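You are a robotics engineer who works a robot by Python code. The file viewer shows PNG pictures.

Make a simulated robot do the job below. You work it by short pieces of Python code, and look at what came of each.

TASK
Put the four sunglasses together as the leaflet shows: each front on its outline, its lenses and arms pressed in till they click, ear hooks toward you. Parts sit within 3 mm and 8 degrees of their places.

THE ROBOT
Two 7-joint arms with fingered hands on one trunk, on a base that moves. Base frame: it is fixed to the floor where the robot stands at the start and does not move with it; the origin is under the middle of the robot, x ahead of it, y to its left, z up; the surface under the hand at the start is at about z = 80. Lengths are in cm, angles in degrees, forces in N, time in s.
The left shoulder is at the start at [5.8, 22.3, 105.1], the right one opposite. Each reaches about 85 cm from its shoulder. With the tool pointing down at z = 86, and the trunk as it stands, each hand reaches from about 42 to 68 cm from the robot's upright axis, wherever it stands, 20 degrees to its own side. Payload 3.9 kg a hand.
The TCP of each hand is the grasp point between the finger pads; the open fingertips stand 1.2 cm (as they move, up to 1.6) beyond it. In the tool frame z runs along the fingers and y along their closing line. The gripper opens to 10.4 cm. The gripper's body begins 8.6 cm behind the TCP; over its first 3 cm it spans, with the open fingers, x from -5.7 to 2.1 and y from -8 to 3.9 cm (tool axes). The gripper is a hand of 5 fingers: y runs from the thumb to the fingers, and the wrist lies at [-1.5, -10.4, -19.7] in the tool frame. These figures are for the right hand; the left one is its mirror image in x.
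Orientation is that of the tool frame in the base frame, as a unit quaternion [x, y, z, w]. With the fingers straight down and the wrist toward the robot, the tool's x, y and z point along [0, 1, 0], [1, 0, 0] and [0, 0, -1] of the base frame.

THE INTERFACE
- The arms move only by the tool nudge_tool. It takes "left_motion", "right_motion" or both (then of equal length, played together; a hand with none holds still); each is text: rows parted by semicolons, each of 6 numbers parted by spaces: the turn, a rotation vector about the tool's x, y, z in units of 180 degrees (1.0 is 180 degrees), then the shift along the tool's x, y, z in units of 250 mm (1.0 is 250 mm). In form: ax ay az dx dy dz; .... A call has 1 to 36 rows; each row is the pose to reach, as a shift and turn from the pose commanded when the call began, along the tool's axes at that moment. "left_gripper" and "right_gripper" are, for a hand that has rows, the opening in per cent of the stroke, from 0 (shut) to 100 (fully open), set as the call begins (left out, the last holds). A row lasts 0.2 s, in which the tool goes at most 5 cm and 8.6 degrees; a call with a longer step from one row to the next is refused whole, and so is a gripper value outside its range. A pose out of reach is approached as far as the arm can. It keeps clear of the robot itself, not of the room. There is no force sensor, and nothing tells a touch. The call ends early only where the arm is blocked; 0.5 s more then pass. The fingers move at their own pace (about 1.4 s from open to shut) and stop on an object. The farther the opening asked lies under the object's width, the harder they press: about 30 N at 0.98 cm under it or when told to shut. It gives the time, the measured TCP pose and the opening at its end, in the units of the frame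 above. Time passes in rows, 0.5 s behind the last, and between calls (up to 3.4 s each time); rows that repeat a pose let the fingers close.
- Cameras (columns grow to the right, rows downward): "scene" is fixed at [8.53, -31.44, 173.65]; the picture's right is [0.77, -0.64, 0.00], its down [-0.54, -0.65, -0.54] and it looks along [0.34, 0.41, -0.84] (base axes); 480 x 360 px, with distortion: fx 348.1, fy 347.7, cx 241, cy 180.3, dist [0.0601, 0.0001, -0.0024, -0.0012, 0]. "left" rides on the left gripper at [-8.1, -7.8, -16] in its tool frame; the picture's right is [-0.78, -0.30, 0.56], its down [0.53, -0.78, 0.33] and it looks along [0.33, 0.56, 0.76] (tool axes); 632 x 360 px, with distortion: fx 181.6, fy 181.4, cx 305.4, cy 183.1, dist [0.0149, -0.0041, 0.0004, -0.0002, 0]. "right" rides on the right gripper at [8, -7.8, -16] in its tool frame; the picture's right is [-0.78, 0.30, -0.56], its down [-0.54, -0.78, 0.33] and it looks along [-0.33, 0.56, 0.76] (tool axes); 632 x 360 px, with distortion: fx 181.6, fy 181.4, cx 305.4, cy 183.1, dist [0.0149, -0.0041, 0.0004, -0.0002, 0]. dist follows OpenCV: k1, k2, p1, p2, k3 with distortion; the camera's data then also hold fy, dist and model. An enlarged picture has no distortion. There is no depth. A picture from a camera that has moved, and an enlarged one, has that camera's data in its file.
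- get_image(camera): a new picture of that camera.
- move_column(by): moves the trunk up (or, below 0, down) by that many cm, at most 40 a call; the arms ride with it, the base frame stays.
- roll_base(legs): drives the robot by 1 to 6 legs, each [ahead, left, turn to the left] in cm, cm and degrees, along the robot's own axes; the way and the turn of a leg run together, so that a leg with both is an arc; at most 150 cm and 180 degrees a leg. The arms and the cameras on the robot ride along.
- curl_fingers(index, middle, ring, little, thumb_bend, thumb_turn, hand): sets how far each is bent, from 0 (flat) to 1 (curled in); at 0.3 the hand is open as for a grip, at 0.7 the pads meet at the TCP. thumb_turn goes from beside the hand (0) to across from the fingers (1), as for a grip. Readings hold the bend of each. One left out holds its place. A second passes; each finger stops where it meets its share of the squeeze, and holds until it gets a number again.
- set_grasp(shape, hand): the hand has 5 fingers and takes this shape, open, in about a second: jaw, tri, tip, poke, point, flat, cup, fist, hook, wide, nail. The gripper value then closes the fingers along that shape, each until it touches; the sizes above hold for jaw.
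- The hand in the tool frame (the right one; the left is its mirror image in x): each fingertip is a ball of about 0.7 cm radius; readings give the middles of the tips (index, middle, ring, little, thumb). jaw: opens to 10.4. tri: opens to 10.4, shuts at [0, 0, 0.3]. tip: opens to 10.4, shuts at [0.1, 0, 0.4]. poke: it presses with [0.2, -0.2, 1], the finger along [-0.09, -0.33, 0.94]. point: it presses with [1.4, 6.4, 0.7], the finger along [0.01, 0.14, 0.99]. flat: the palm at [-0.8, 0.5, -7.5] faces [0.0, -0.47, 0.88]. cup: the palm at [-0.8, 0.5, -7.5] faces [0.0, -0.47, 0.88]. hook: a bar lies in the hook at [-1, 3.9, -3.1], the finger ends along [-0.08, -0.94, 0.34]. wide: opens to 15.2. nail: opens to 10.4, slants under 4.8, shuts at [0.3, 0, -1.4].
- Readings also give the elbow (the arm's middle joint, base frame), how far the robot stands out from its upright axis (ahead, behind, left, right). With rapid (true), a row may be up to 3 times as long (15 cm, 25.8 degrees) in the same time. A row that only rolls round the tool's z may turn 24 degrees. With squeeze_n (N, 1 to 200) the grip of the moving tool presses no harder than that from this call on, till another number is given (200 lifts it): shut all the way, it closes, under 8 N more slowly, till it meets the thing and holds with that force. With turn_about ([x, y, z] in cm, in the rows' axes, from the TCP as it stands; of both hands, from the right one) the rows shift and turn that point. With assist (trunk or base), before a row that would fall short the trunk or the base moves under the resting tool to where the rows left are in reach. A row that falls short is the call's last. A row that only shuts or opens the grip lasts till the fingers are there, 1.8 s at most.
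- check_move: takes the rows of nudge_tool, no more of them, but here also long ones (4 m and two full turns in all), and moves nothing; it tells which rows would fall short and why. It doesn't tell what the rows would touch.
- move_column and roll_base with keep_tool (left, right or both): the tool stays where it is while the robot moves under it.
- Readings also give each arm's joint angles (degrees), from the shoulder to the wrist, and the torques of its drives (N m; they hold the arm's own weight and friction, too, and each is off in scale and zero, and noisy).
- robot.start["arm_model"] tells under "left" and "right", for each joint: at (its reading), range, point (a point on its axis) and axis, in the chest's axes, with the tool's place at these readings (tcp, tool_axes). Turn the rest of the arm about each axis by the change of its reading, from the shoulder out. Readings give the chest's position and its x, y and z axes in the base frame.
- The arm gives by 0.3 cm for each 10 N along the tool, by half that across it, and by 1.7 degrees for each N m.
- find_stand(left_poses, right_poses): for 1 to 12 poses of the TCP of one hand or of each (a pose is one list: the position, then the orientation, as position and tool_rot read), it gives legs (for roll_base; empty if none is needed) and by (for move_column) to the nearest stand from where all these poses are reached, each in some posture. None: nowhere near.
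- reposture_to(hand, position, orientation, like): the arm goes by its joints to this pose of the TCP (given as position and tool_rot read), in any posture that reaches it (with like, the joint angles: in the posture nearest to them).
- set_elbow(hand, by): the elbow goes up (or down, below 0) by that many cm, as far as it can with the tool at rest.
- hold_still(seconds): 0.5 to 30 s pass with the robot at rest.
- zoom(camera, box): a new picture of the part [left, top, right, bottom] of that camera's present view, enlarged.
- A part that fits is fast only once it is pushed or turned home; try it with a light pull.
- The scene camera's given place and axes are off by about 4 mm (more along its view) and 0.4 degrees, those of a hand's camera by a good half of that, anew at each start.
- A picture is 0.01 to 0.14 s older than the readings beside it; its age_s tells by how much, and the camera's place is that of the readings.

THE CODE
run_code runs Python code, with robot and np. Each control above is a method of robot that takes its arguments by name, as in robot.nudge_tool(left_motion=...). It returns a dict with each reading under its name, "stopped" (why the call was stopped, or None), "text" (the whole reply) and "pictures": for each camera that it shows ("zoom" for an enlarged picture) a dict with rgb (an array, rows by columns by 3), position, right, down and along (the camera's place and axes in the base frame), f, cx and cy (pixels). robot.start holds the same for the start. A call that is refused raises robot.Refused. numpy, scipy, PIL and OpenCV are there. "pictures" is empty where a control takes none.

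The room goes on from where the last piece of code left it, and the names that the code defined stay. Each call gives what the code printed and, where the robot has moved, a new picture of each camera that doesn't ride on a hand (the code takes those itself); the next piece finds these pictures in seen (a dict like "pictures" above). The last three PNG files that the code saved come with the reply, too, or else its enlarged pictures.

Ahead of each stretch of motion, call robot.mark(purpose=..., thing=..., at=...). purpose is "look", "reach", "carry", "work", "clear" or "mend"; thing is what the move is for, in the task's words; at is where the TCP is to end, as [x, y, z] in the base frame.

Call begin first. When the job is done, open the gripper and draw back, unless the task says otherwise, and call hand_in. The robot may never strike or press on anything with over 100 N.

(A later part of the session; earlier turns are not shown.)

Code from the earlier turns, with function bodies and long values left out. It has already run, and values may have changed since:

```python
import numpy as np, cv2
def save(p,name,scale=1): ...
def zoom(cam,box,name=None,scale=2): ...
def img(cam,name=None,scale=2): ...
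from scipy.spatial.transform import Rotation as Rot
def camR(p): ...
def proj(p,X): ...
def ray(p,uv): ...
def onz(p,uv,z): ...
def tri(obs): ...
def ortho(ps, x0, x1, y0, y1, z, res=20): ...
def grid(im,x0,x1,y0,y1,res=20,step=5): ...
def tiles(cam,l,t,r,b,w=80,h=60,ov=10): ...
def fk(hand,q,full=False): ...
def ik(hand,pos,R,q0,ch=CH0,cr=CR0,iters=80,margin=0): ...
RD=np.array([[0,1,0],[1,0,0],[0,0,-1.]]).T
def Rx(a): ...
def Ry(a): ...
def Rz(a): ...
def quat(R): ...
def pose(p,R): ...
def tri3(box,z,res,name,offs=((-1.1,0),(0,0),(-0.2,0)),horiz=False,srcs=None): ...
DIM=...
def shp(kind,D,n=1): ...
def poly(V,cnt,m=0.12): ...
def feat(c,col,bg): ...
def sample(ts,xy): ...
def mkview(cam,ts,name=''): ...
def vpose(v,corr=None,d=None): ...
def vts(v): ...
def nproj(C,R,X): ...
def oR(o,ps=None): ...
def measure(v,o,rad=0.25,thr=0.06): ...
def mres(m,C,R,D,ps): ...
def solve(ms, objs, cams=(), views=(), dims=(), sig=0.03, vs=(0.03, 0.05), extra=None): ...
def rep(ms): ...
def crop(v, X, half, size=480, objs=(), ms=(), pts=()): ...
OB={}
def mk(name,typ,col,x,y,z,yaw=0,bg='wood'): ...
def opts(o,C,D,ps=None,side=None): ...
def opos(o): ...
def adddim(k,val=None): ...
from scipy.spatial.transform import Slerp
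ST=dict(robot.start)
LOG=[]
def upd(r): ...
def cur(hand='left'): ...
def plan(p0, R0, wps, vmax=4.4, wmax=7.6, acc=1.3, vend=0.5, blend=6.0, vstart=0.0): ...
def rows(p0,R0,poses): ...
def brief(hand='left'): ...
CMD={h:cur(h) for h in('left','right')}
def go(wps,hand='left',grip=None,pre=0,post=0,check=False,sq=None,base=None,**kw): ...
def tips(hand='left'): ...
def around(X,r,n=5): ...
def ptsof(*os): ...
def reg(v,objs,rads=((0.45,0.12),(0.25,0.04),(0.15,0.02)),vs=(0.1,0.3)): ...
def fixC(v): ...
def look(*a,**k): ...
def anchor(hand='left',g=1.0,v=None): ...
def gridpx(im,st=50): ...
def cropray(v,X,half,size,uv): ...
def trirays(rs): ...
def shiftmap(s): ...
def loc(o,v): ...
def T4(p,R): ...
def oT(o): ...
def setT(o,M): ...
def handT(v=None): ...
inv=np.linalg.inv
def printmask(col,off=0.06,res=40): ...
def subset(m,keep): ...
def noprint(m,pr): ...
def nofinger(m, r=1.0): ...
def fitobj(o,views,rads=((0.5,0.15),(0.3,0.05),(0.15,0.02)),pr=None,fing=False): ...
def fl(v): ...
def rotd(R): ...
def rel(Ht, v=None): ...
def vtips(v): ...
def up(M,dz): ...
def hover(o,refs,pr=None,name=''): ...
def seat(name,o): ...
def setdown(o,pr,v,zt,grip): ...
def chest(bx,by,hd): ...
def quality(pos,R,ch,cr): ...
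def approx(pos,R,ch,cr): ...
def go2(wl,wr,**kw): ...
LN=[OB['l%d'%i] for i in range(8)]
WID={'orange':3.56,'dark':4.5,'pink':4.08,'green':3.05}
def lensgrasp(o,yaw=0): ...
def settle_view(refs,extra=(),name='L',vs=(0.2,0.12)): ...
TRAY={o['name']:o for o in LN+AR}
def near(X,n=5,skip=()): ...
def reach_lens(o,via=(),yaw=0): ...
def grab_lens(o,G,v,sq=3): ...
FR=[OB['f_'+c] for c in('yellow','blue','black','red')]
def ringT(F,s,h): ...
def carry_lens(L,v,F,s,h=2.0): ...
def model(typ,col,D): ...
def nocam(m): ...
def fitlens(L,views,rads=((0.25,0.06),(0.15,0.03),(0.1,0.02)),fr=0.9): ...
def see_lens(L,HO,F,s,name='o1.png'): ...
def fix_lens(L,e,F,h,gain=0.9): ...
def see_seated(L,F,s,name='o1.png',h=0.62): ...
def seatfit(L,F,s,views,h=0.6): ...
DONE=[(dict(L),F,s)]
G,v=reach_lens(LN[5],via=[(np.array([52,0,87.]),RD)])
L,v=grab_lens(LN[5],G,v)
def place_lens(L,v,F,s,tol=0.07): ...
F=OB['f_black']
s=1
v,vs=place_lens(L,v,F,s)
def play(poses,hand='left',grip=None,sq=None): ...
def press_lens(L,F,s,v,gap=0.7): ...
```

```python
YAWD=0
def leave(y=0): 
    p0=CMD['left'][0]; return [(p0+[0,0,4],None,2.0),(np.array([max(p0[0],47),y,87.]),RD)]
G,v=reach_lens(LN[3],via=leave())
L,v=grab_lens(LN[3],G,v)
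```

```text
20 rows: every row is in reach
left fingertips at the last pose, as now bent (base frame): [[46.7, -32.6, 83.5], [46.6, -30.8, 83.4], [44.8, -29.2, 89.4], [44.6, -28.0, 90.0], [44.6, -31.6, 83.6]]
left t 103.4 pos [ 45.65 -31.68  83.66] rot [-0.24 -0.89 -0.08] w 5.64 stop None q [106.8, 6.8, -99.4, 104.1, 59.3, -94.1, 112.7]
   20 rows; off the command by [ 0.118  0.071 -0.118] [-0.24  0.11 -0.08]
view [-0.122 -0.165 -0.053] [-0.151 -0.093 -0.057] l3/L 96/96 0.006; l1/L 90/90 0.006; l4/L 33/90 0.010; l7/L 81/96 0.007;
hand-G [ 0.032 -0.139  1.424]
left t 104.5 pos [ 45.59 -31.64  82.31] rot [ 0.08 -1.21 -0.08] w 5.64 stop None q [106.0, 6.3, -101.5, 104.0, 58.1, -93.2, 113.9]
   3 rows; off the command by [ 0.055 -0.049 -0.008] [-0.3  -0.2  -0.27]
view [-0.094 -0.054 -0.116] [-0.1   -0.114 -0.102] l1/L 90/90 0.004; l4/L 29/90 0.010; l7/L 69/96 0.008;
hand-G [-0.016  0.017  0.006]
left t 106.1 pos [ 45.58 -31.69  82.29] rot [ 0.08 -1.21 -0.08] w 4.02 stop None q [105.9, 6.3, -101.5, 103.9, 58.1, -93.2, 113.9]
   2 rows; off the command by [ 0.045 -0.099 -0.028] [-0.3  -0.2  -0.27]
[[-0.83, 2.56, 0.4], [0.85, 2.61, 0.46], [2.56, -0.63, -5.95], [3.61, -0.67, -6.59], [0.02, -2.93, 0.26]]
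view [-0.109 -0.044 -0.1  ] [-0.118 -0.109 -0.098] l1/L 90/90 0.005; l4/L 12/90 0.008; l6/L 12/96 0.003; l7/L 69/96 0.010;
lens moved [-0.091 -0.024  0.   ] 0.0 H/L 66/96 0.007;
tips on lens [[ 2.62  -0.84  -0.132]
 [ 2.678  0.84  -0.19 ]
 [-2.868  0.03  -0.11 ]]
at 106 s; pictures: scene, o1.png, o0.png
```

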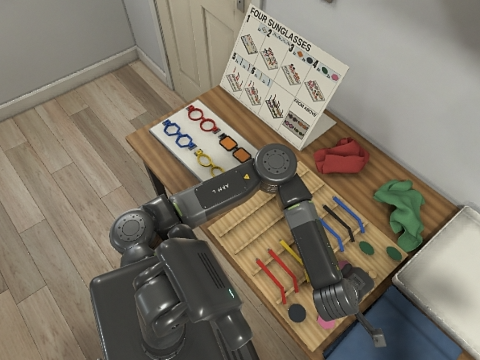

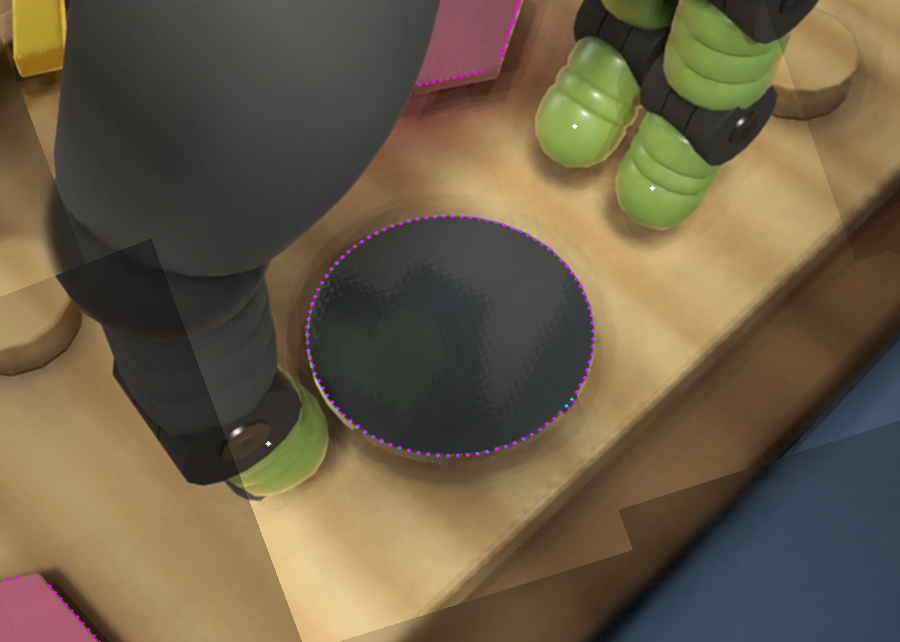

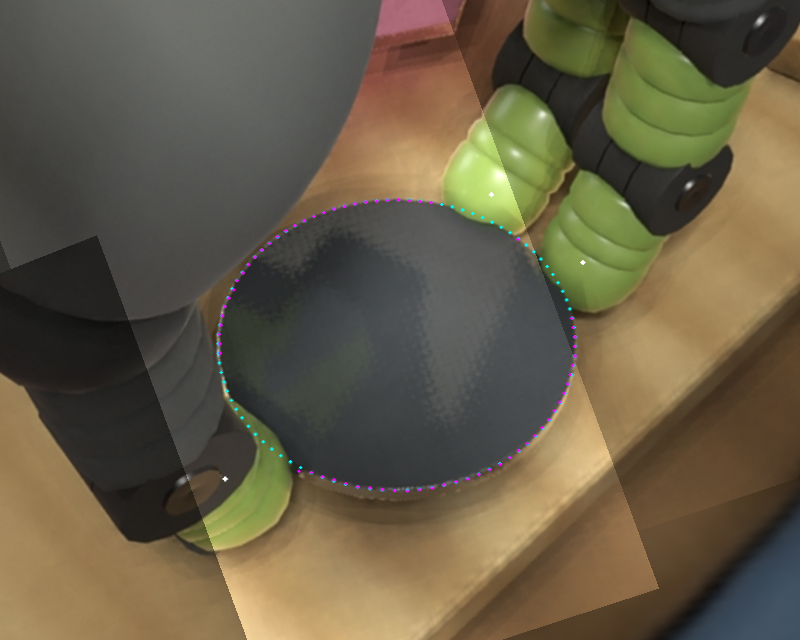

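```python
del TRAY['l3']; F=OB['f_red']; s=-1
v,vs=place_lens(L,v,F,s)
```

```text
23 rows: every row is in reach
left fingertips at the last pose, as now bent (base frame): [[55.0, 37.4, 83.6], [55.0, 39.2, 83.6], [51.7, 40.8, 89.9], [51.6, 41.9, 90.5], [49.5, 38.3, 83.6]]
left t 111.9 pos [52.5  38.29 83.92] rot [-0.08 -1.21 -0.08] w 4.0 stop None q [117.7, 109.2, -102.7, 94.0, 84.7, -56.2, -0.4]
   23 rows; off the command by [ 0.136 -0.014 -0.087] [-0.08 -0.21 -0.08]
[[-0.83, 2.56, 0.4], [0.85, 2.61, 0.46], [2.56, -0.63, -5.95], [3.61, -0.67, -6.59], [0.02, -2.93, 0.26]]
view [ 0.049  0.256 -0.025] [-0.219 -0.163  0.066] f_black/L 70/130 0.045; f_red/L 45/131 0.048; f_yellow/L 81/124 0.016;
lens in ring frame [0.128 0.033 1.844] [ 1.868 -1.088 -2.176] | predicted [0.24  0.151 1.865] H/L 32/96 0.076; H/S 47/96 0.010;
left t 112.5 pos [52.31 38.34 83.63] rot [-0.08 -1.21 -0.08] w 4.0 stop None q [117.6, 109.5, -102.9, 94.2, 84.7, -55.9, -0.4]
   1 rows; off the command by [ 0.019  0.074 -0.101] [-0.06 -0.15 -0.06]
view [0.036 0.212 0.104] [-0.281 -0.111  0.051] f_black/L 76/130 0.047; f_red/L 47/131 0.059; f_yellow/L 85/124 0.015;
lens in ring frame [-0.027  0.074  1.674] [ 2.388 -0.9   -2.18 ] | predicted [-0.051  0.05   1.697] H/L 25/96 0.053; H/S 47/96 0.008;
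left t 112.9 pos [52.24 38.2  83.59] rot [-0.08 -1.21 -0.08] w 4.0 stop None q [117.5, 109.3, -103.0, 94.2, 84.7, -55.7, -0.3]
   1 rows; off the command by [-0.078  0.    -0.061] [-0.06 -0.15 -0.06]
view [0.204 0.268 0.095] [-0.275 -0.175  0.035] f_black/L 66/130 0.049; f_red/L 41/131 0.055; f_yellow/L 84/124 0.016;
lens in ring frame [0.07  0.009 1.586] [ 2.652 -1.019 -2.248] | predicted [ 0.058 -0.027  1.614] H/L 27/96 0.049; H/S 45/96 0.009;
left t 113.6 pos [52.16 38.26 83.71] rot [-0.08 -1.21 -0.08] w 4.0 stop None q [117.5, 109.6, -102.9, 94.4, 84.6, -55.7, -0.3]
   1 rows; off the command by [-0.096  0.071  0.052] [-0.06 -0.15 -0.06]
view [0.146 0.24  0.018] [-0.295 -0.17   0.096] f_black/L 70/130 0.047; f_red/L 46/131 0.060; f_yellow/L 84/124 0.016;
lens in ring frame [-0.057  0.025  1.612] [ 2.766 -0.777 -2.174] | predicted [-0.061  0.04   1.63 ] H/L 26/96 0.055; H/S 48/96 0.008;
Traceback (most recent call last):
  File "code65", line 3, in <module>
    v,vs=place_lens(L,v,F,s)
         ~~~~~~~~~~^^^^^^^^^
  File "code62", line 8, in place_lens
    else: raise RuntimeError('not centred')
          ^^^^^^^^^^^^^^^^^^^^^^^^^^^^^^^^^
RuntimeError: not centred
at 114 s; pictures: scene, o0.png
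```

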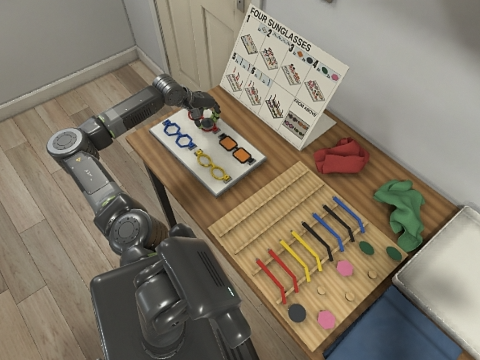

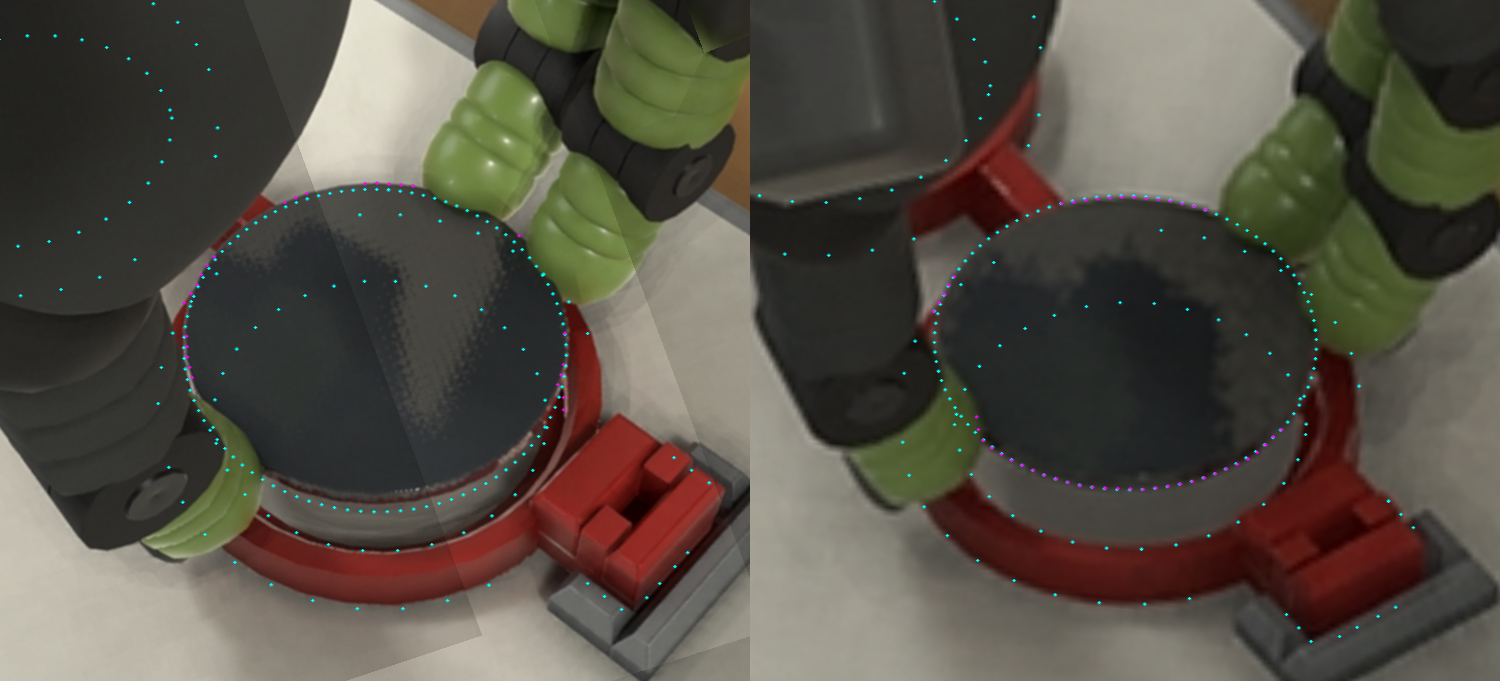

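```python
OB['f_black']['typ']='front2'
def nolens(m,L):
    if L is None or not len(m['obs']): return m
    C,R=vpose(m['v']); d=np.c_[m['obs'],np.ones(len(m['obs']))]@R; c=opos(L); keep=np.ones(len(d),bool)
    for dz in(0,-0.3):
        Q=C+d*((c[2]+dz-C[2])/d[:,2])[:,None]; q=(Q-c)@oR(L); b=WID[L['col']]/2+0.15; pw=4 if L['col']=='orange' else 2
        keep&=(np.abs(q[:,0])/b)**pw+(np.abs(q[:,1])/2.5)**pw>1
    return subset(m,keep)
def jig_view(L=None,extra=(),n=3):
    refs=sorted(FR,key=lambda o:np.linalg.norm(opos(o)-cur()[0]-[0,-6,0]))[:n]
    v=look('left',np.vstack([ptsof(*refs)]+([ptsof(L)] if L else [])+list(extra)),'L')
    for rad,sg in((0.45,0.12),(0.25,0.04),(0.15,0.02)): m0=solve([nolens(nofinger(measure(v,a,rad)),L) for a in refs],[],views=[v],sig=sg,vs=(0.2,0.12))
    print('view',v['R'].T@v['d'][:3],v['d'][3:],rep(m0)); v['ms']=m0; return v
def fitlens(L,views,rads=((0.25,0.06),(0.15,0.03),(0.1,0.02)),fr=0.9):
    for rad,sg in rads:
        ms=[]
        for v_ in views:
            m=nocam(nofinger(measure(v_,L,rad),fr)); C=vpose(v_)[0]; P,N,_,_=opts(L,C,DIM); d=(C-P)/np.linalg.norm(C-P,axis=1,keepdims=True)
            ms.append(subset(m,((d*N).sum(1)<0.08)[m['idx']]))
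        ms=solve(ms,[L],sig=sg)
    return ms
# refit the fronts in the scene picture
vsa=look('scene',ptsof(*FR),'Sa')
for o in FR:
    q=dict(o,p=o['p'].copy()); 
    for rad,sg in((0.2,0.04),(0.12,0.02)): m=solve([nolens(nocam(nofinger(measure(vsa,q,rad))),L)],[q],sig=sg)
    print(o['name'],opos(q)-opos(o),(q['p'][5]-o['p'][5]).round(2),rep(m))
    if o['col']=='black': o['p'][:]=q['p']
HO=inv(handT(v))@oT(L); print(HO[:3,3])
v=jig_view(L,n=4)
L['p'][3:5]=[0,0]; L['pri']=L['p'].copy(); L['pri'][2]=handT(v)[2,3]-0.21; L['sig']=[0.3,0.3,0.04,0.7,0.7,3]
m=fitlens(L,[v,vsa]); e=inv(ringT(F,s,0))@oT(L); print(e[:3,3],rotd(e[:3,:3]),rep(m))
save(np.hstack([crop(a,opos(L),(4.4,4),750,[L,F],m+v['ms']) for a in(v,vsa)]),'o1.png')
```

```text
f_yellow [0.006 0.005 0.   ] -0.06 f_yellow/Sa 124/124 0.013;
f_blue [0.009 0.009 0.   ] 0.05 f_blue/Sa 124/124 0.018;
f_black [-0.099 -0.019  0.   ] -0.11 f_black/Sa 66/66 0.030;
f_red [-0.033  0.035  0.   ] 0.53 f_red/Sa 30/131 0.020;
[70.129  6.522 -1.065]
view [ 0.145  0.166 -0.055] [-0.224 -0.074 -0.053] f_black/L 60/66 0.044; f_red/L 39/131 0.026; f_yellow/L 85/124 0.013; f_blue/L 76/124 0.009;
[0.018 0.073 1.632] [-0.191  0.241 -2.175] H/L 23/96 0.014; H/Sa 19/96 0.011;
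at 114 s; pictures: o1.png
```

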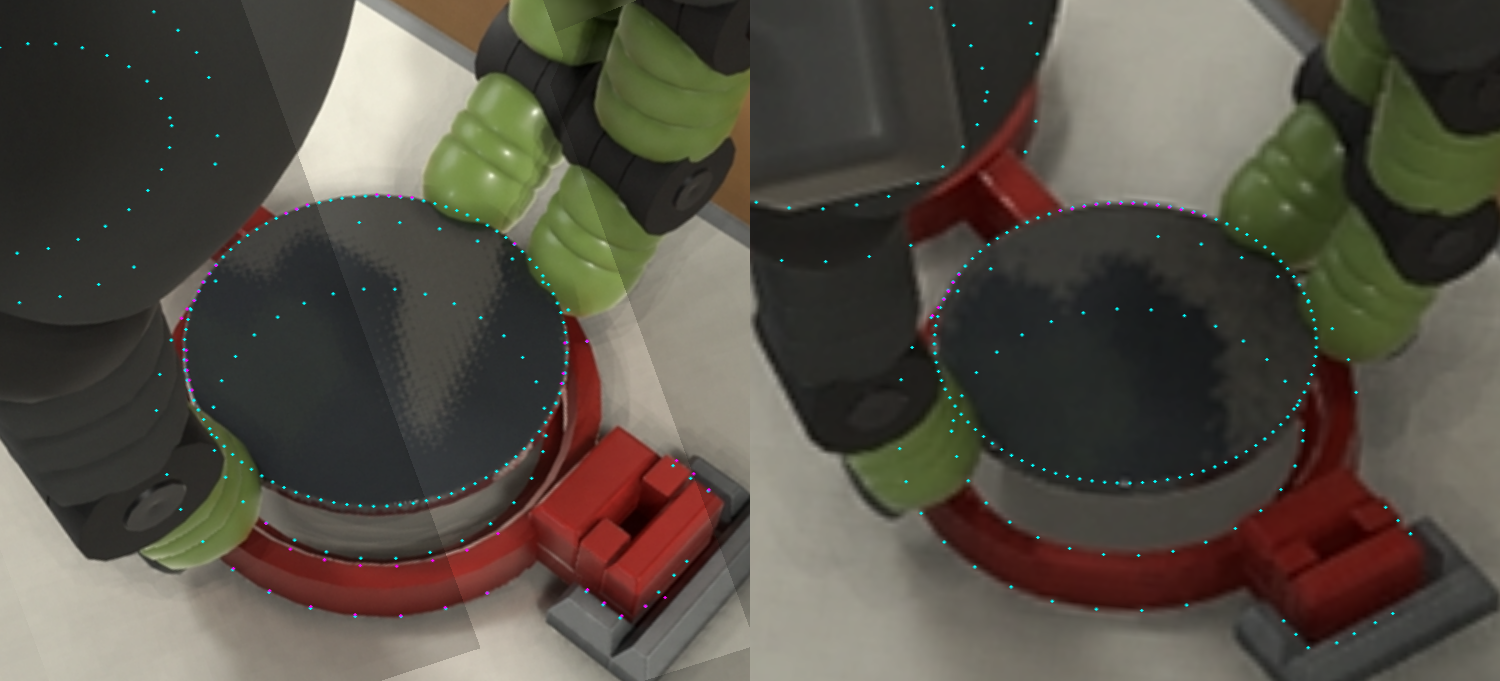

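```python
def see_lens(L,HO,F,s,name='o1.png'):
    setT(L,handT()@HO)
    v=jig_view(L,n=4); setT(L,handT(v)@HO); pred=L['p'].copy(); vs=look('scene',ptsof(L),'S')
    L.update(bg='white',free=[0,1,2,3,4]+([] if L['col']=='dark' else [5]),pri=pred,sig=[0.1,0.1,0.03,0.5,0.5,2])
    m=fitlens(L,[v,vs]); Tg=ringT(F,s,0)
    e=inv(Tg)@oT(L); print('lens in ring frame',e[:3,3],rotd(e[:3,:3]),'| predicted',(pred[:3]-Tg[:3,3])@Tg[:3,:3],rep(m))
    save(np.hstack([crop(a,opos(L),(4.4,4),750,[L,F],m+v['ms']) for a in(v,vs)]),name); return v,e
def see_seated(L,F,s,name='o1.png',h=0.62):
    setT(L,ringT(F,s,h)); v=jig_view(L,n=4); vs=look('scene',ptsof(L,F),'S')
    save(np.hstack([crop(a,opos(L),(4.0,3.6),750) for a in(v,vs)]),name); return v,vs
def place_lens(L,v,F,s,tol=0.075):
    dz=-((vtips(v)-opos(L))@oR(L))[:,2].mean(); h=1.45+dz
    HO=carry_lens(L,v,F,s,h=h+0.4); v,e=see_lens(L,HO,F,s,'o0.png')
    for it in range(2):
        fix_lens(L,e,F,h); v,e=see_lens(L,HO,F,s,'o0.png')
        if np.linalg.norm(e[:2,3])<tol*(1.15+0.3*it) and (L['col']=='dark' or abs(rotd(e[:3,:3])[2])<1.5): break
    else: globals().update(v=v,e=e,HO=HO); raise RuntimeError('not centred')
    go([],grip=WID[L['col']]+1.0,post=1)
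    v,vs=see_seated(L,F,s); m=seatfit(L,F,s,[v,vs]); return v,vs
def press_lens(L,F,s,v,gap=0.7):
    c=ringT(F,s,0)[:3,3]; d=c-handT(v)[:3,3]; p0,R0=CMD['left']; xy=p0[:2]+d[:2]; zb=p0[2]+d[2]
    robot.mark(purpose='work',thing=L['col']+' lens',at=fl(c+[0,0,1.65]))
    play([(np.r_[p0[:2]+d[:2]*k,zb+z],R0) for k,z in((0.3,2.05),(0.7,2.15),(1,2.15),(1,2.0),(1,1.7),(1,1.35),(1,1.0))],grip=gap)
    v2=jig_view(L,n=4); print('hand over board',handT(v2)[:3,3]-c)
    b=WID[L['col']]/2; k=0.8 if L['col']=='orange' else 0.62; Xs=[c+oR(F)@np.array(x) for x in ([b*0.3,2.1,0.6],[b*k*0.7,-2.0,0.6],[-b*k,-2.3*k,0.6])]
    save(np.vstack([np.hstack([gridpx(crop(a,X,1.0,400),40) for X in Xs]) for a in(v,v2)]),'o2.png'); return v2
go([],grip=WID[L['col']]+1.0,post=1)
v,vs=see_seated(L,F,s); m=seatfit(L,F,s,[v,vs])
```

```text
left t 115.2 pos [52.18 38.27 83.67] rot [-0.08 -1.21 -0.08] w 5.44 stop None q [117.4, 109.5, -103.0, 94.4, 84.7, -55.7, -0.3]
   1 rows; off the command by [-0.076  0.081  0.012] [-0.06 -0.15 -0.06]
view [ 0.155  0.167 -0.078] [-0.193 -0.102 -0.049] f_black/L 61/66 0.046; f_red/L 42/131 0.019; f_yellow/L 83/124 0.014; f_blue/L 75/124 0.010;
seated lens [-0.006  0.008  1.344] [0.134 4.367 0.001] H/L 43/96 0.046; H/S 35/96 0.047;
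at 115 s; pictures: scene, o1.png
```

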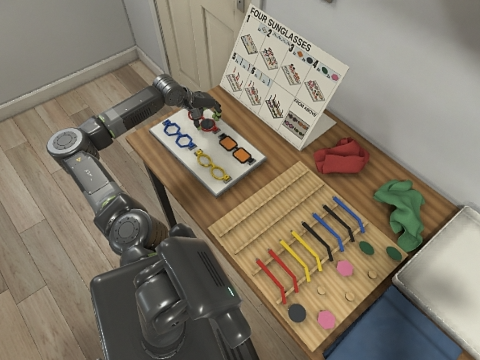

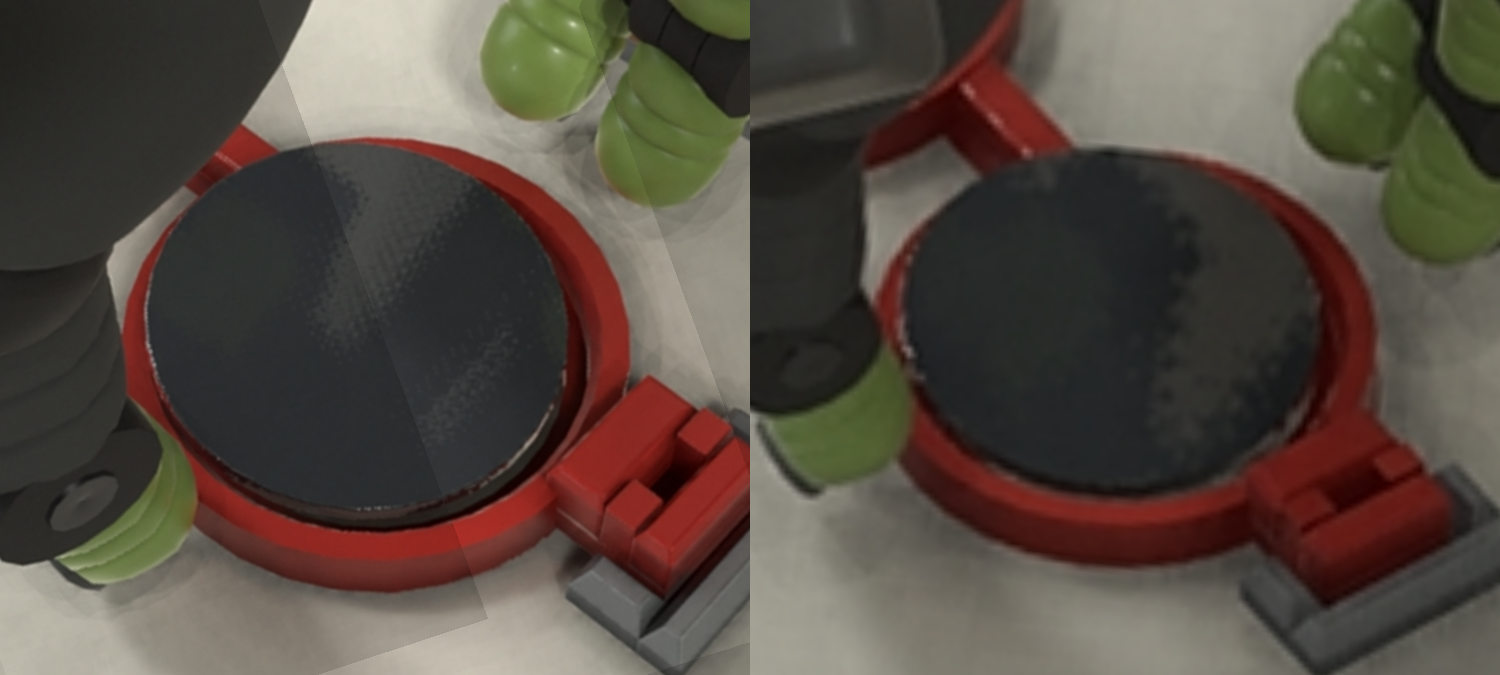

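```python
_feat0=feat
def feat(c,col,bg):
    if bg=='red' and col=='dark': return -np.sqrt(c[...,0].astype(np.float32)+5)/14
    return _feat0(c,col,bg)
setT(L,ringT(F,s,0.95)); L['p'][1]+=0.25; L.update(bg='red',free=[0,1,2,3,4],pri=L['p'].copy(),sig=[1,1,0.2,3,3,1])
m=fitlens(L,[v,vs],((0.25,0.06),(0.15,0.03),(0.1,0.02))); e=inv(ringT(F,s,0))@oT(L); print(e[:3,3],rotd(e[:3,:3]),rep(m),L['sd'])
q=dict(F,p=F['p'].copy(),typ='front2')
for rad,sg in((0.2,0.04),(0.12,0.02)): mm=solve([nolens(nocam(nofinger(measure(a,q,rad))),L) for a in(v,vs)],[q],sig=sg)
print(opos(q)-opos(F),q['p'][5],rep(mm))
save(np.hstack([crop(a,opos(L),(3.6,3.4),750,[L,F],m) for a in(v,vs)]),'o1.png')
```

```text
[0.07  0.293 0.853] [2.322 2.295 0.001] H/L 53/96 0.015; H/S 43/96 0.017; [0.034 0.04  0.063 1.084 0.976]
[0.001 0.005 0.   ] 2.4415472979017845 f_red/L 34/67 0.011; f_red/S 23/67 0.016;
at 115 s; pictures: o1.png
```

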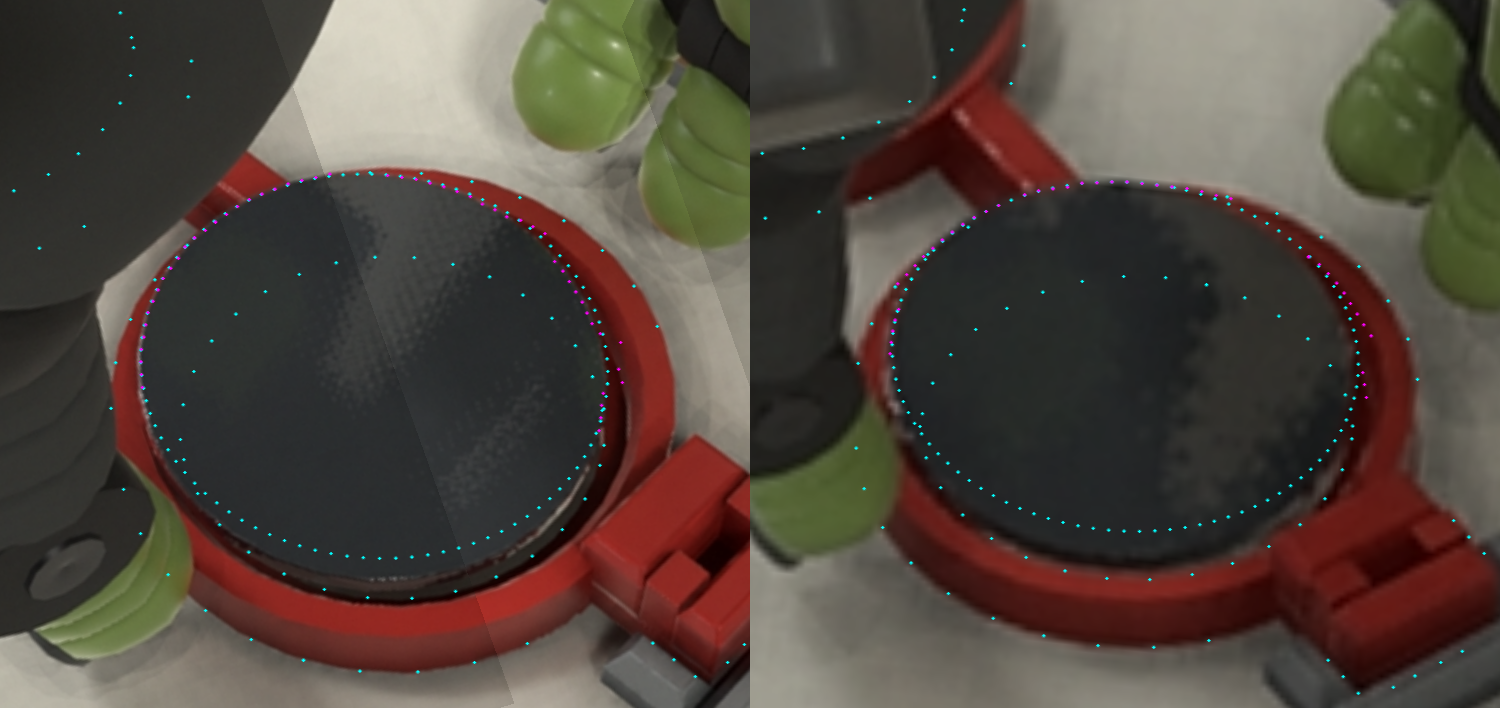

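```python
F['p'][5]=2.4
def slide_lens(L,F,s,v,off,ztop):
    c=ringT(F,s,0)[:3,3]; d=c-handT(v)[:3,3]; p0,R0=CMD['left']; xy=p0[:2]+d[:2]; zb=p0[2]+d[2]; o=(oR(F)@np.r_[off,0])[:2]; zc=ztop+1.08
    robot.mark(purpose='mend',thing=L['col']+' lens',at=fl(c+[0,0,1.7]))
    play([(np.r_[xy+o*k,zb+z],R0) for k,z in((0.5,zc+0.4),(1,zc+0.5),(1,zc+0.5),(1,zc+0.3),(1,zc+0.05),(1,zc-0.12),(0.6,zc-0.18),(0.2,zc-0.25),(-0.15,zc-0.3))],grip=0.7)
    v2=jig_view(L,n=4); vs2=look('scene',ptsof(L,F),'S'); print('hand over board',(handT(v2)[:3,3]-c))
    save(np.hstack([crop(a,c+[0,0,0.62],(4.0,3.6),750) for a in(v2,vs2)]),'o1.png'); return v2
v2=slide_lens(L,F,s,v,[0.05,0.28],0.9)
```

```text
left t 117.4 pos [52.17 38.03 83.56] rot [-0.08 -1.21 -0.08] w 0.72 stop None q [116.9, 109.5, -102.8, 94.8, 84.5, -55.3, 0.2]
   9 rows; off the command by [-0.014 -0.039  0.01 ] [-0.06 -0.15 -0.06] torques [2.44, -6.63, 8.94, 0.38, 0.22, 0.84, -0.01]
view [ 0.141  0.203 -0.027] [-0.188 -0.057  0.036] f_black/L 60/66 0.037; f_red/L 53/131 0.032; f_yellow/L 85/124 0.012; f_blue/L 76/124 0.011;
hand over board [ 0.044 -0.119  1.735]
at 117 s; pictures: scene, o1.png
```

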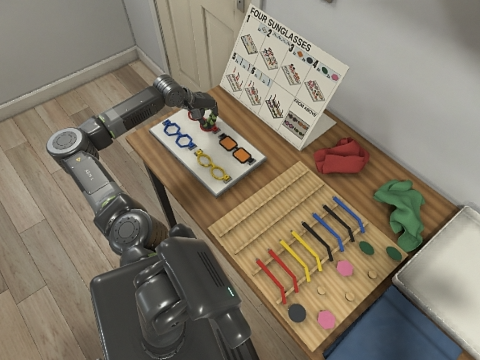

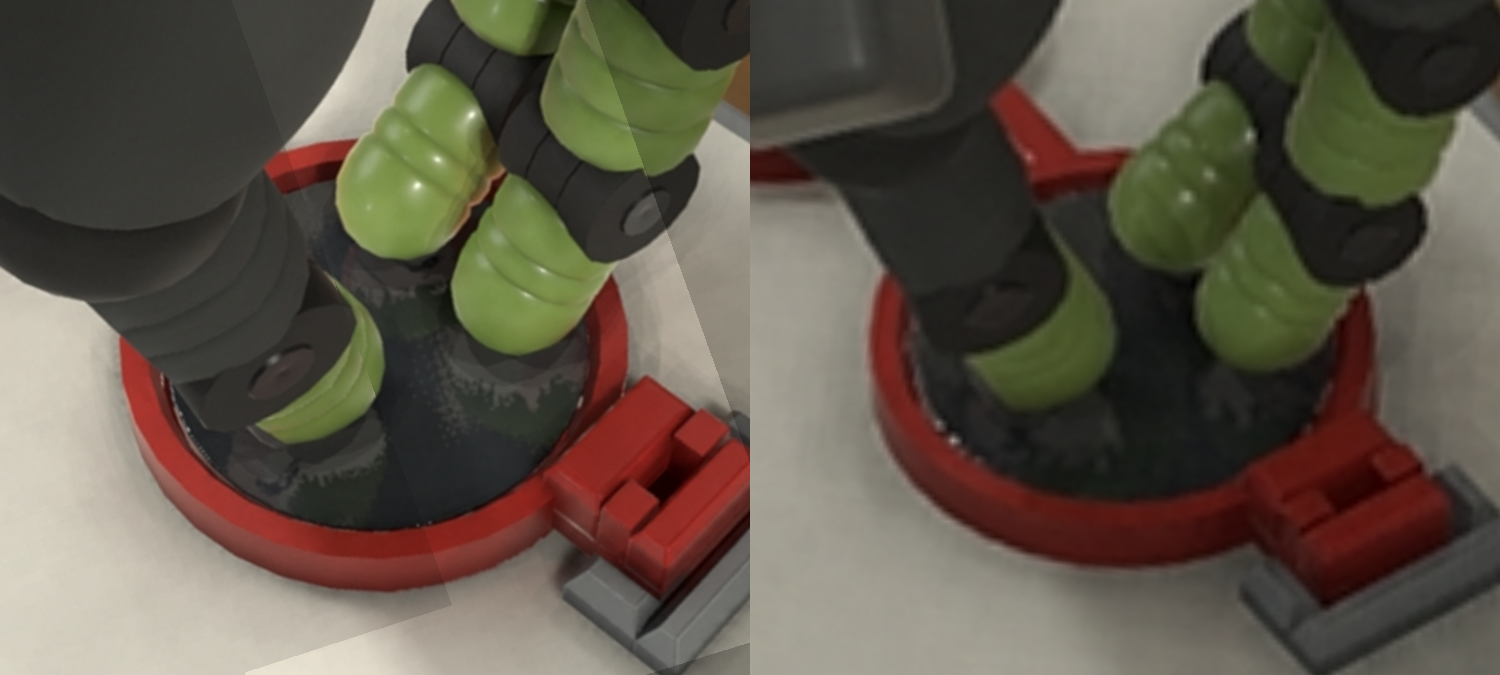

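```python
def press_more(L,F,s,v,z=1.0):
    c=ringT(F,s,0)[:3,3]; d=c-handT(v)[:3,3]; p0,R0=CMD['left']
    robot.mark(purpose='work',thing=L['col']+' lens',at=fl(c+[0,0,1.65]))
    play([(p0+[0,0,(d[2]+z)*k],R0) for k in(0.45,1.0)])
    v2=jig_view(L,n=4); print('hand over board',handT(v2)[:3,3]-c)
    b=WID[L['col']]/2; k=0.8 if L['col']=='orange' else 0.62; Xs=[c+oR(F)@np.array(x) for x in ([b*0.3,2.1,0.6],[b*k*0.7,-2.0,0.6],[-b*k,-2.3*k,0.6])]
    save(np.vstack([np.hstack([gridpx(crop(a,X,1.0,400),40) for X in Xs]) for a in(v,v2)]),'o2.png'); return v2
v3=press_more(L,F,s,v2); DONE.append((dict(L),F,s,vs))
```

```text
left t 118.2 pos [52.16 38.02 83.55] rot [ 0.  -1.3  0. ] w 0.78 stop None q [116.6, 109.4, -103.2, 94.4, 84.8, -54.6, -0.1]
   2 rows; off the command by [-0.024 -0.049  0.734] [ 0.02 -0.23  0.02] torques [0.1, -5.64, 3.76, -0.18, 0.08, 0.0, -0.09]
view [ 0.095  0.218 -0.116] [-0.212 -0.099 -0.048] f_black/L 61/66 0.034; f_red/L 55/131 0.032; f_yellow/L 83/124 0.012; f_blue/L 76/124 0.012;
hand over board [-0.008 -0.124  1.632]
at 118 s; pictures: scene, o2.png
```

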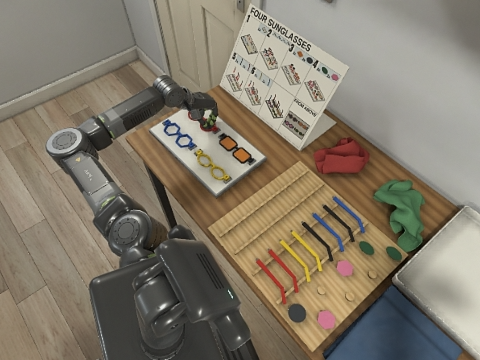

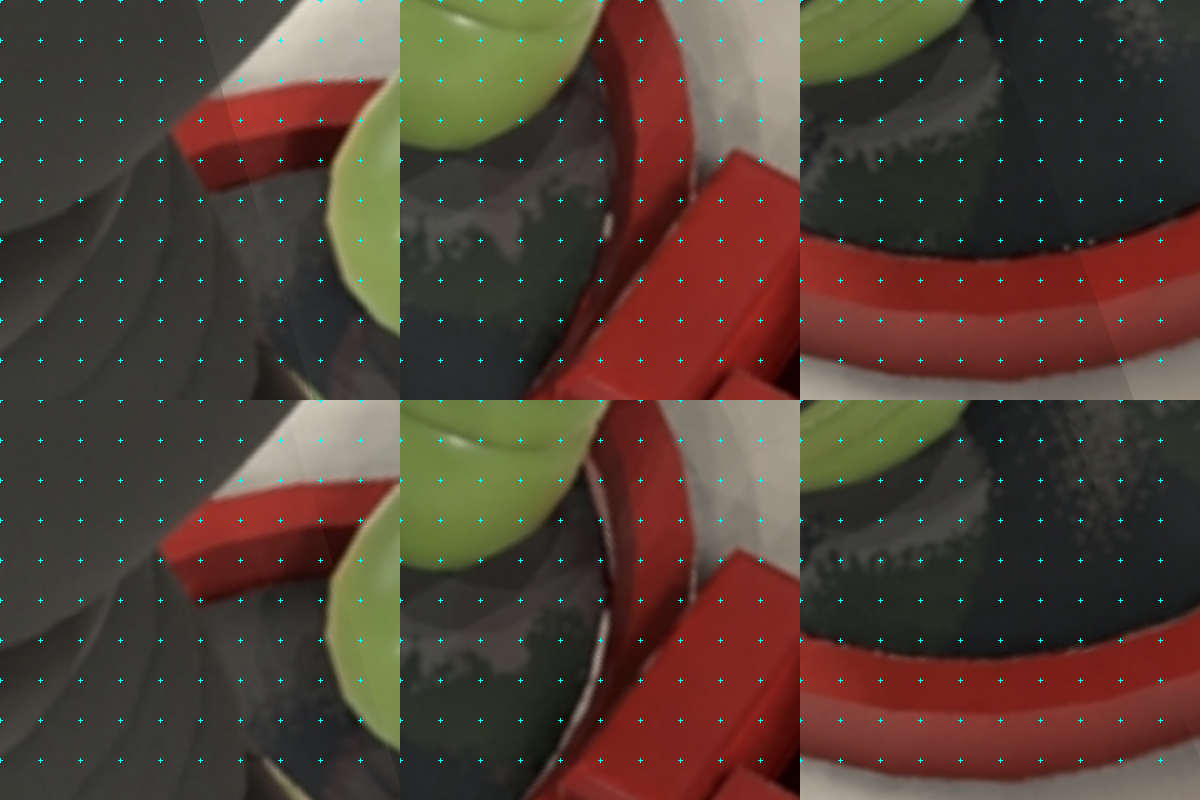

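```python
OB['f_red']['typ']='front2'
G,v=reach_lens(LN[0],via=leave(5))
L,v=grab_lens(LN[0],G,v)
```

```text
22 rows: every row is in reach
left fingertips at the last pose, as now bent (base frame): [[33.0, -26.9, 83.5], [33.1, -25.1, 83.5], [31.2, -23.4, 89.3], [31.0, -22.3, 89.9], [30.9, -26.0, 83.5]]
left t 123.8 pos [ 32.1  -26.03  83.88] rot [-0.08 -0.73  0.  ] w 5.66 stop None q [114.7, 1.3, -102.5, 128.8, 70.5, -100.8, 141.5]
   22 rows; off the command by [ 0.098 -0.024  0.102] [-0.08  0.27 -0.  ]
view [-0.086 -0.05  -0.105] [-0.029  0.025 -0.139] l0/L 96/96 0.005; l1/L 90/90 0.011; a0/L 3/61 0.067; a1/L 11/61 0.009; l4/L 68/90 0.003;
hand-G [ 0.025 -0.064  1.609]
left t 124.8 pos [ 31.89 -25.93  82.24] rot [ 0.16 -1.46  0.16] w 5.66 stop None q [113.0, 0.0, -105.1, 128.8, 68.0, -100.9, 143.3]
   3 rows; off the command by [-0.117  0.019  0.04 ] [ 0.14 -0.25  0.12]
view [ 0.032 -0.056 -0.167] [-0.072  0.025 -0.1  ] l1/L 90/90 0.006; a1/L 7/61 0.030; l4/L 63/90 0.003;
hand-G [-0.056  0.021 -0.092]
left t 126.4 pos [ 31.9  -25.94  82.26] rot [ 0.08 -1.54  0.16] w 4.0 stop None q [113.1, 0.0, -105.0, 128.8, 68.0, -100.9, 143.3]
   2 rows; off the command by [-0.107  0.009  0.06 ] [ 0.06 -0.33  0.12]
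[[-0.93, 2.71, 0.39], [0.94, 2.68, 0.41], [2.61, -0.65, -6.0], [3.66, -0.65, -6.61], [0.02, -2.91, 0.3]]
view [ 0.019 -0.052 -0.177] [-0.072  0.031 -0.096] l1/L 89/90 0.008; a1/L 7/61 0.018; l4/L 63/90 0.002;
lens moved [-0.078 -0.01   0.   ] 0.0 H/L 71/96 0.005;
tips on lens [[ 2.739 -0.902 -0.193]
 [ 2.709  0.968 -0.21 ]
 [-2.881  0.047 -0.246]]
at 126 s; pictures: scene, o1.png, o0.png
```

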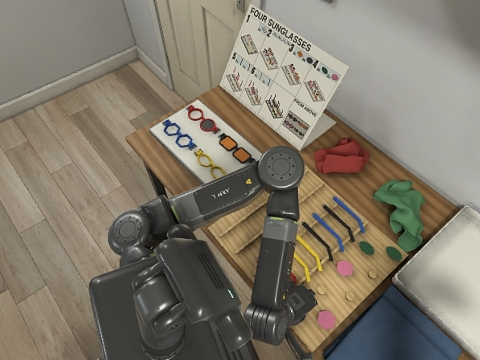

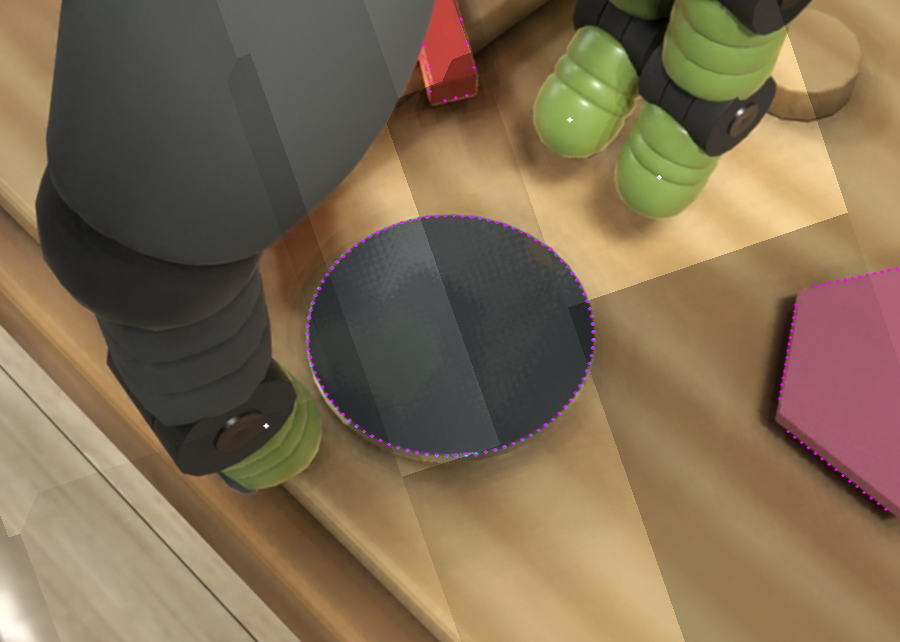

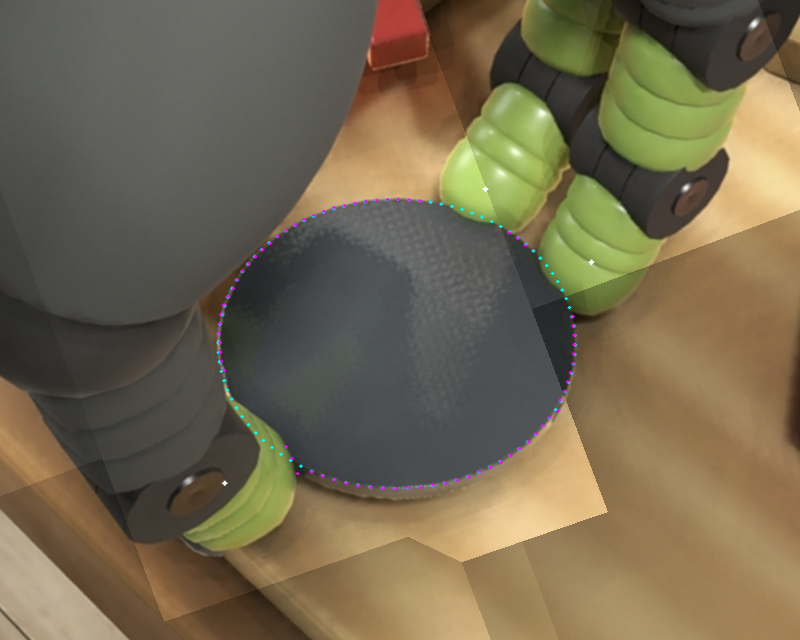

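```python
def refit_fronts(cols=('yellow','blue','black','red'),name=None):
    vs=look('scene',ptsof(*FR),'Sa'); M=[]
    for o in FR:
        if o['col'] not in cols: continue
        q=dict(o,p=o['p'].copy(),pri=o['p'].copy(),sig=[0.1,0.1,1,1,1,0.5])
        for rad,sg in((0.2,0.04),(0.12,0.02)): m=solve([measure(vs,q,rad)],[q],sig=sg)
        print(o['name'],opos(q)-opos(o),(q['p'][5]-o['p'][5]).round(2),rep(m)); M+=m
        if len(m[0]['idx'])>0.8*m[0]['tot']: o['p'][:]=q['p']
    if name: save(crop(vs,[47.5,32,82],(19,15),1400,FR,M),name)
    return vs
refit_fronts(('red','black'))
del TRAY['l0']; F=OB['f_red']; s=1
v,vs=place_lens(L,v,F,s)
```

```text
f_black [ 0.003 -0.006  0.   ] -0.02 f_black/Sa 61/66 0.030;
f_red [0.009 0.001 0.   ] -0.03 f_red/Sa 67/67 0.013;
24 rows: left hand would fall short: row 7, 8, 9, 10, 11, 12, 13, 14, 15, 16, 17, 18, 19, 20, 21, 22, 23, 24 (row 7: joint 4 at its end (1 is at the shoulder); short by 4.5 cm and 0.0 degrees; another posture of the arm reaches the last pose; with assist the robot looks for a place from which the rows are in reach)
left fingertips at the last pose, as now bent (base frame): [[54.8, 44.2, 83.6], [54.8, 46.0, 83.6], [51.3, 47.6, 89.9], [51.2, 48.7, 90.5], [49.2, 45.1, 83.6]]
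Traceback (most recent call last):
  File "code72", line 14, in <module>
    v,vs=place_lens(L,v,F,s)
         ~~~~~~~~~~^^^^^^^^^
  File "code67", line 14, in place_lens
    HO=carry_lens(L,v,F,s,h=h+0.4); v,e=see_lens(L,HO,F,s,'o0.png')
  File "code55", line 21, in carry_lens
    r=go(w,blend=5,vend=0.3,check=True); assert 'every row' in r['text']
                                                ^^^^^^^^^^^^^^^^^^^^^^^^
AssertionError
at 126 s; pictures: scene, 1032_zoom.png, 1033_zoom.png
```

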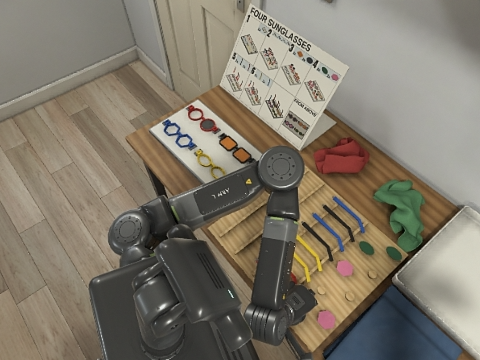

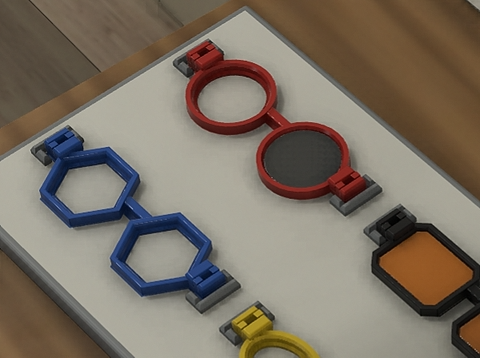

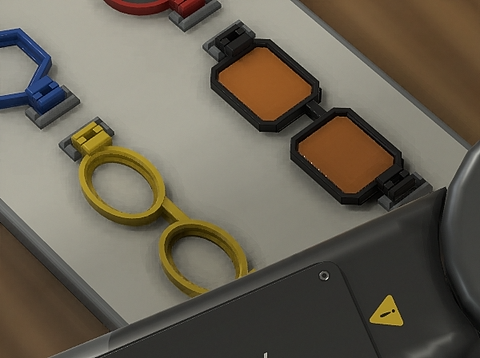

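```python
def bow(p0,p1,R0,R1,z=86.5,xm=47.5):
    # points that keep the way out of the space near the left shoulder
    ys=[y for y in(-9,12) if min(p0[1],p1[1])+4<y<max(p0[1],p1[1])-4]; ys.sort(reverse=bool(p1[1]<p0[1])); out=[]
    for y in ys:
        t=(y-p0[1])/(p1[1]-p0[1]); x=p0[0]+t*(p1[0]-p0[0]); lim=xm-(3 if y<0 else 0)
        if x<lim: out.append((np.array([lim,y,z]),Slerp([0,1],Rot.from_matrix([R0,R1]))(t).as_matrix()))
    return out
def carry_lens(L,v,F,s,h=2.0):
    HO=inv(handT(v))@oT(L); Ht=ringT(F,s,h)@inv(HO)
    if L['col']=='dark':
        R=Rz(YAWD)@Ry(-1.0)@RD; Ht=T4(ringT(F,s,h)[:3,3]-R@HO[:3,3],R)
    p0,R0=CMD['left']; p,R=Ht[:3,3]+BIAS,Ht[:3,:3]
    w=[(p0+[0,0,3.5],None,1.5)]+bow(p0,p,R0,R)+[(p+[0,0,2.5],R),(p,R,1.0)]
    r=go(w,blend=8,vend=0.3,check=True); assert 'every row' in r['text']
    robot.mark(purpose='carry',thing=L['col']+' lens',at=fl(p-[0,0,0.4])); go(w,blend=8,vend=0.3); anchor(g=0.3); print(ST['left_fingertips'])
    return HO
BIAS=np.array([-0.15,-0.1,0.08])
v,vs=place_lens(L,v,F,s)
```

```text
24 rows: every row is in reach
left fingertips at the last pose, as now bent (base frame): [[54.6, 44.1, 83.7], [54.6, 45.9, 83.7], [51.2, 47.5, 90.0], [51.1, 48.6, 90.6], [49.0, 45.0, 83.7]]
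left t 132.2 pos [52.01 44.94 84.  ] rot [-0.24 -1.38  0.  ] w 3.92 stop None q [133.3, 109.2, -110.5, 79.8, 87.3, -62.0, -15.6]
   24 rows; off the command by [ 0.094 -0.014 -0.075] [-0.24 -0.38 -0.  ]
[[-1.0, 2.64, 0.37], [0.88, 2.54, 0.46], [2.61, -0.65, -6.0], [3.61, -0.72, -6.7], [-0.13, -2.89, 0.27]]
view [ 0.1    0.255 -0.005] [-0.137 -0.088  0.034] f_red/L 39/67 0.007; f_blue/L 108/124 0.011; f_black/L 56/66 0.050; f_yellow/L 27/124 0.016;
lens in ring frame [0.104 0.074 2.049] [-0.269  0.287 -2.404] | predicted [0.08  0.091 2.059] H/L 22/96 0.017; H/S 16/96 0.017;
left t 132.9 pos [51.83 44.95 83.68] rot [-0.16 -1.3   0.  ] w 3.92 stop None q [133.1, 109.6, -110.8, 80.2, 87.3, -61.5, -15.5]
   2 rows; off the command by [-0.024  0.07   0.01 ] [-0.09 -0.18 -0.  ]
view [ 0.099  0.184 -0.05 ] [-0.125 -0.134 -0.071] f_red/L 40/67 0.009; f_blue/L 107/124 0.012; f_black/L 55/66 0.041; f_yellow/L 29/124 0.013;
lens in ring frame [-0.123  0.013  1.684] [-0.305  0.172 -2.392] | predicted [-0.11   0.033  1.687] H/L 15/96 0.029; H/S 12/96 0.010;
left t 133.5 pos [52.02 44.93 83.66] rot [-0.16 -1.3   0.  ] w 3.92 stop None q [133.1, 109.3, -110.9, 79.9, 87.4, -61.4, -15.6]
   1 rows; off the command by [0.055 0.057 0.008] [-0.09 -0.18 -0.  ]
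view [0.075 0.21  0.007] [-0.126 -0.128  0.   ] f_red/L 40/67 0.007; f_blue/L 108/124 0.011; f_black/L 53/66 0.044; f_yellow/L 27/124 0.016;
lens in ring frame [0.064 0.006 1.709] [-0.293  0.203 -2.401] | predicted [0.055 0.03  1.723] H/L 19/96 0.024; H/S 14/96 0.022;
left t 135.0 pos [52.01 44.94 83.66] rot [-0.16 -1.3   0.  ] w 5.48 stop None q [133.1, 109.4, -110.9, 80.0, 87.4, -61.4, -15.5]
   1 rows; off the command by [0.045 0.067 0.008] [-0.09 -0.18 -0.  ]
view [0.091 0.215 0.008] [-0.089 -0.181  0.012] f_red/L 53/67 0.010; f_blue/L 106/124 0.012; f_black/L 53/66 0.040; f_yellow/L 28/124 0.018;
seated lens [-0.01   0.009  0.874] [2.719 4.323 0.002] H/L 25/96 0.026; H/S 19/96 0.042;
at 135 s; pictures: scene, o0.png, o1.png
```

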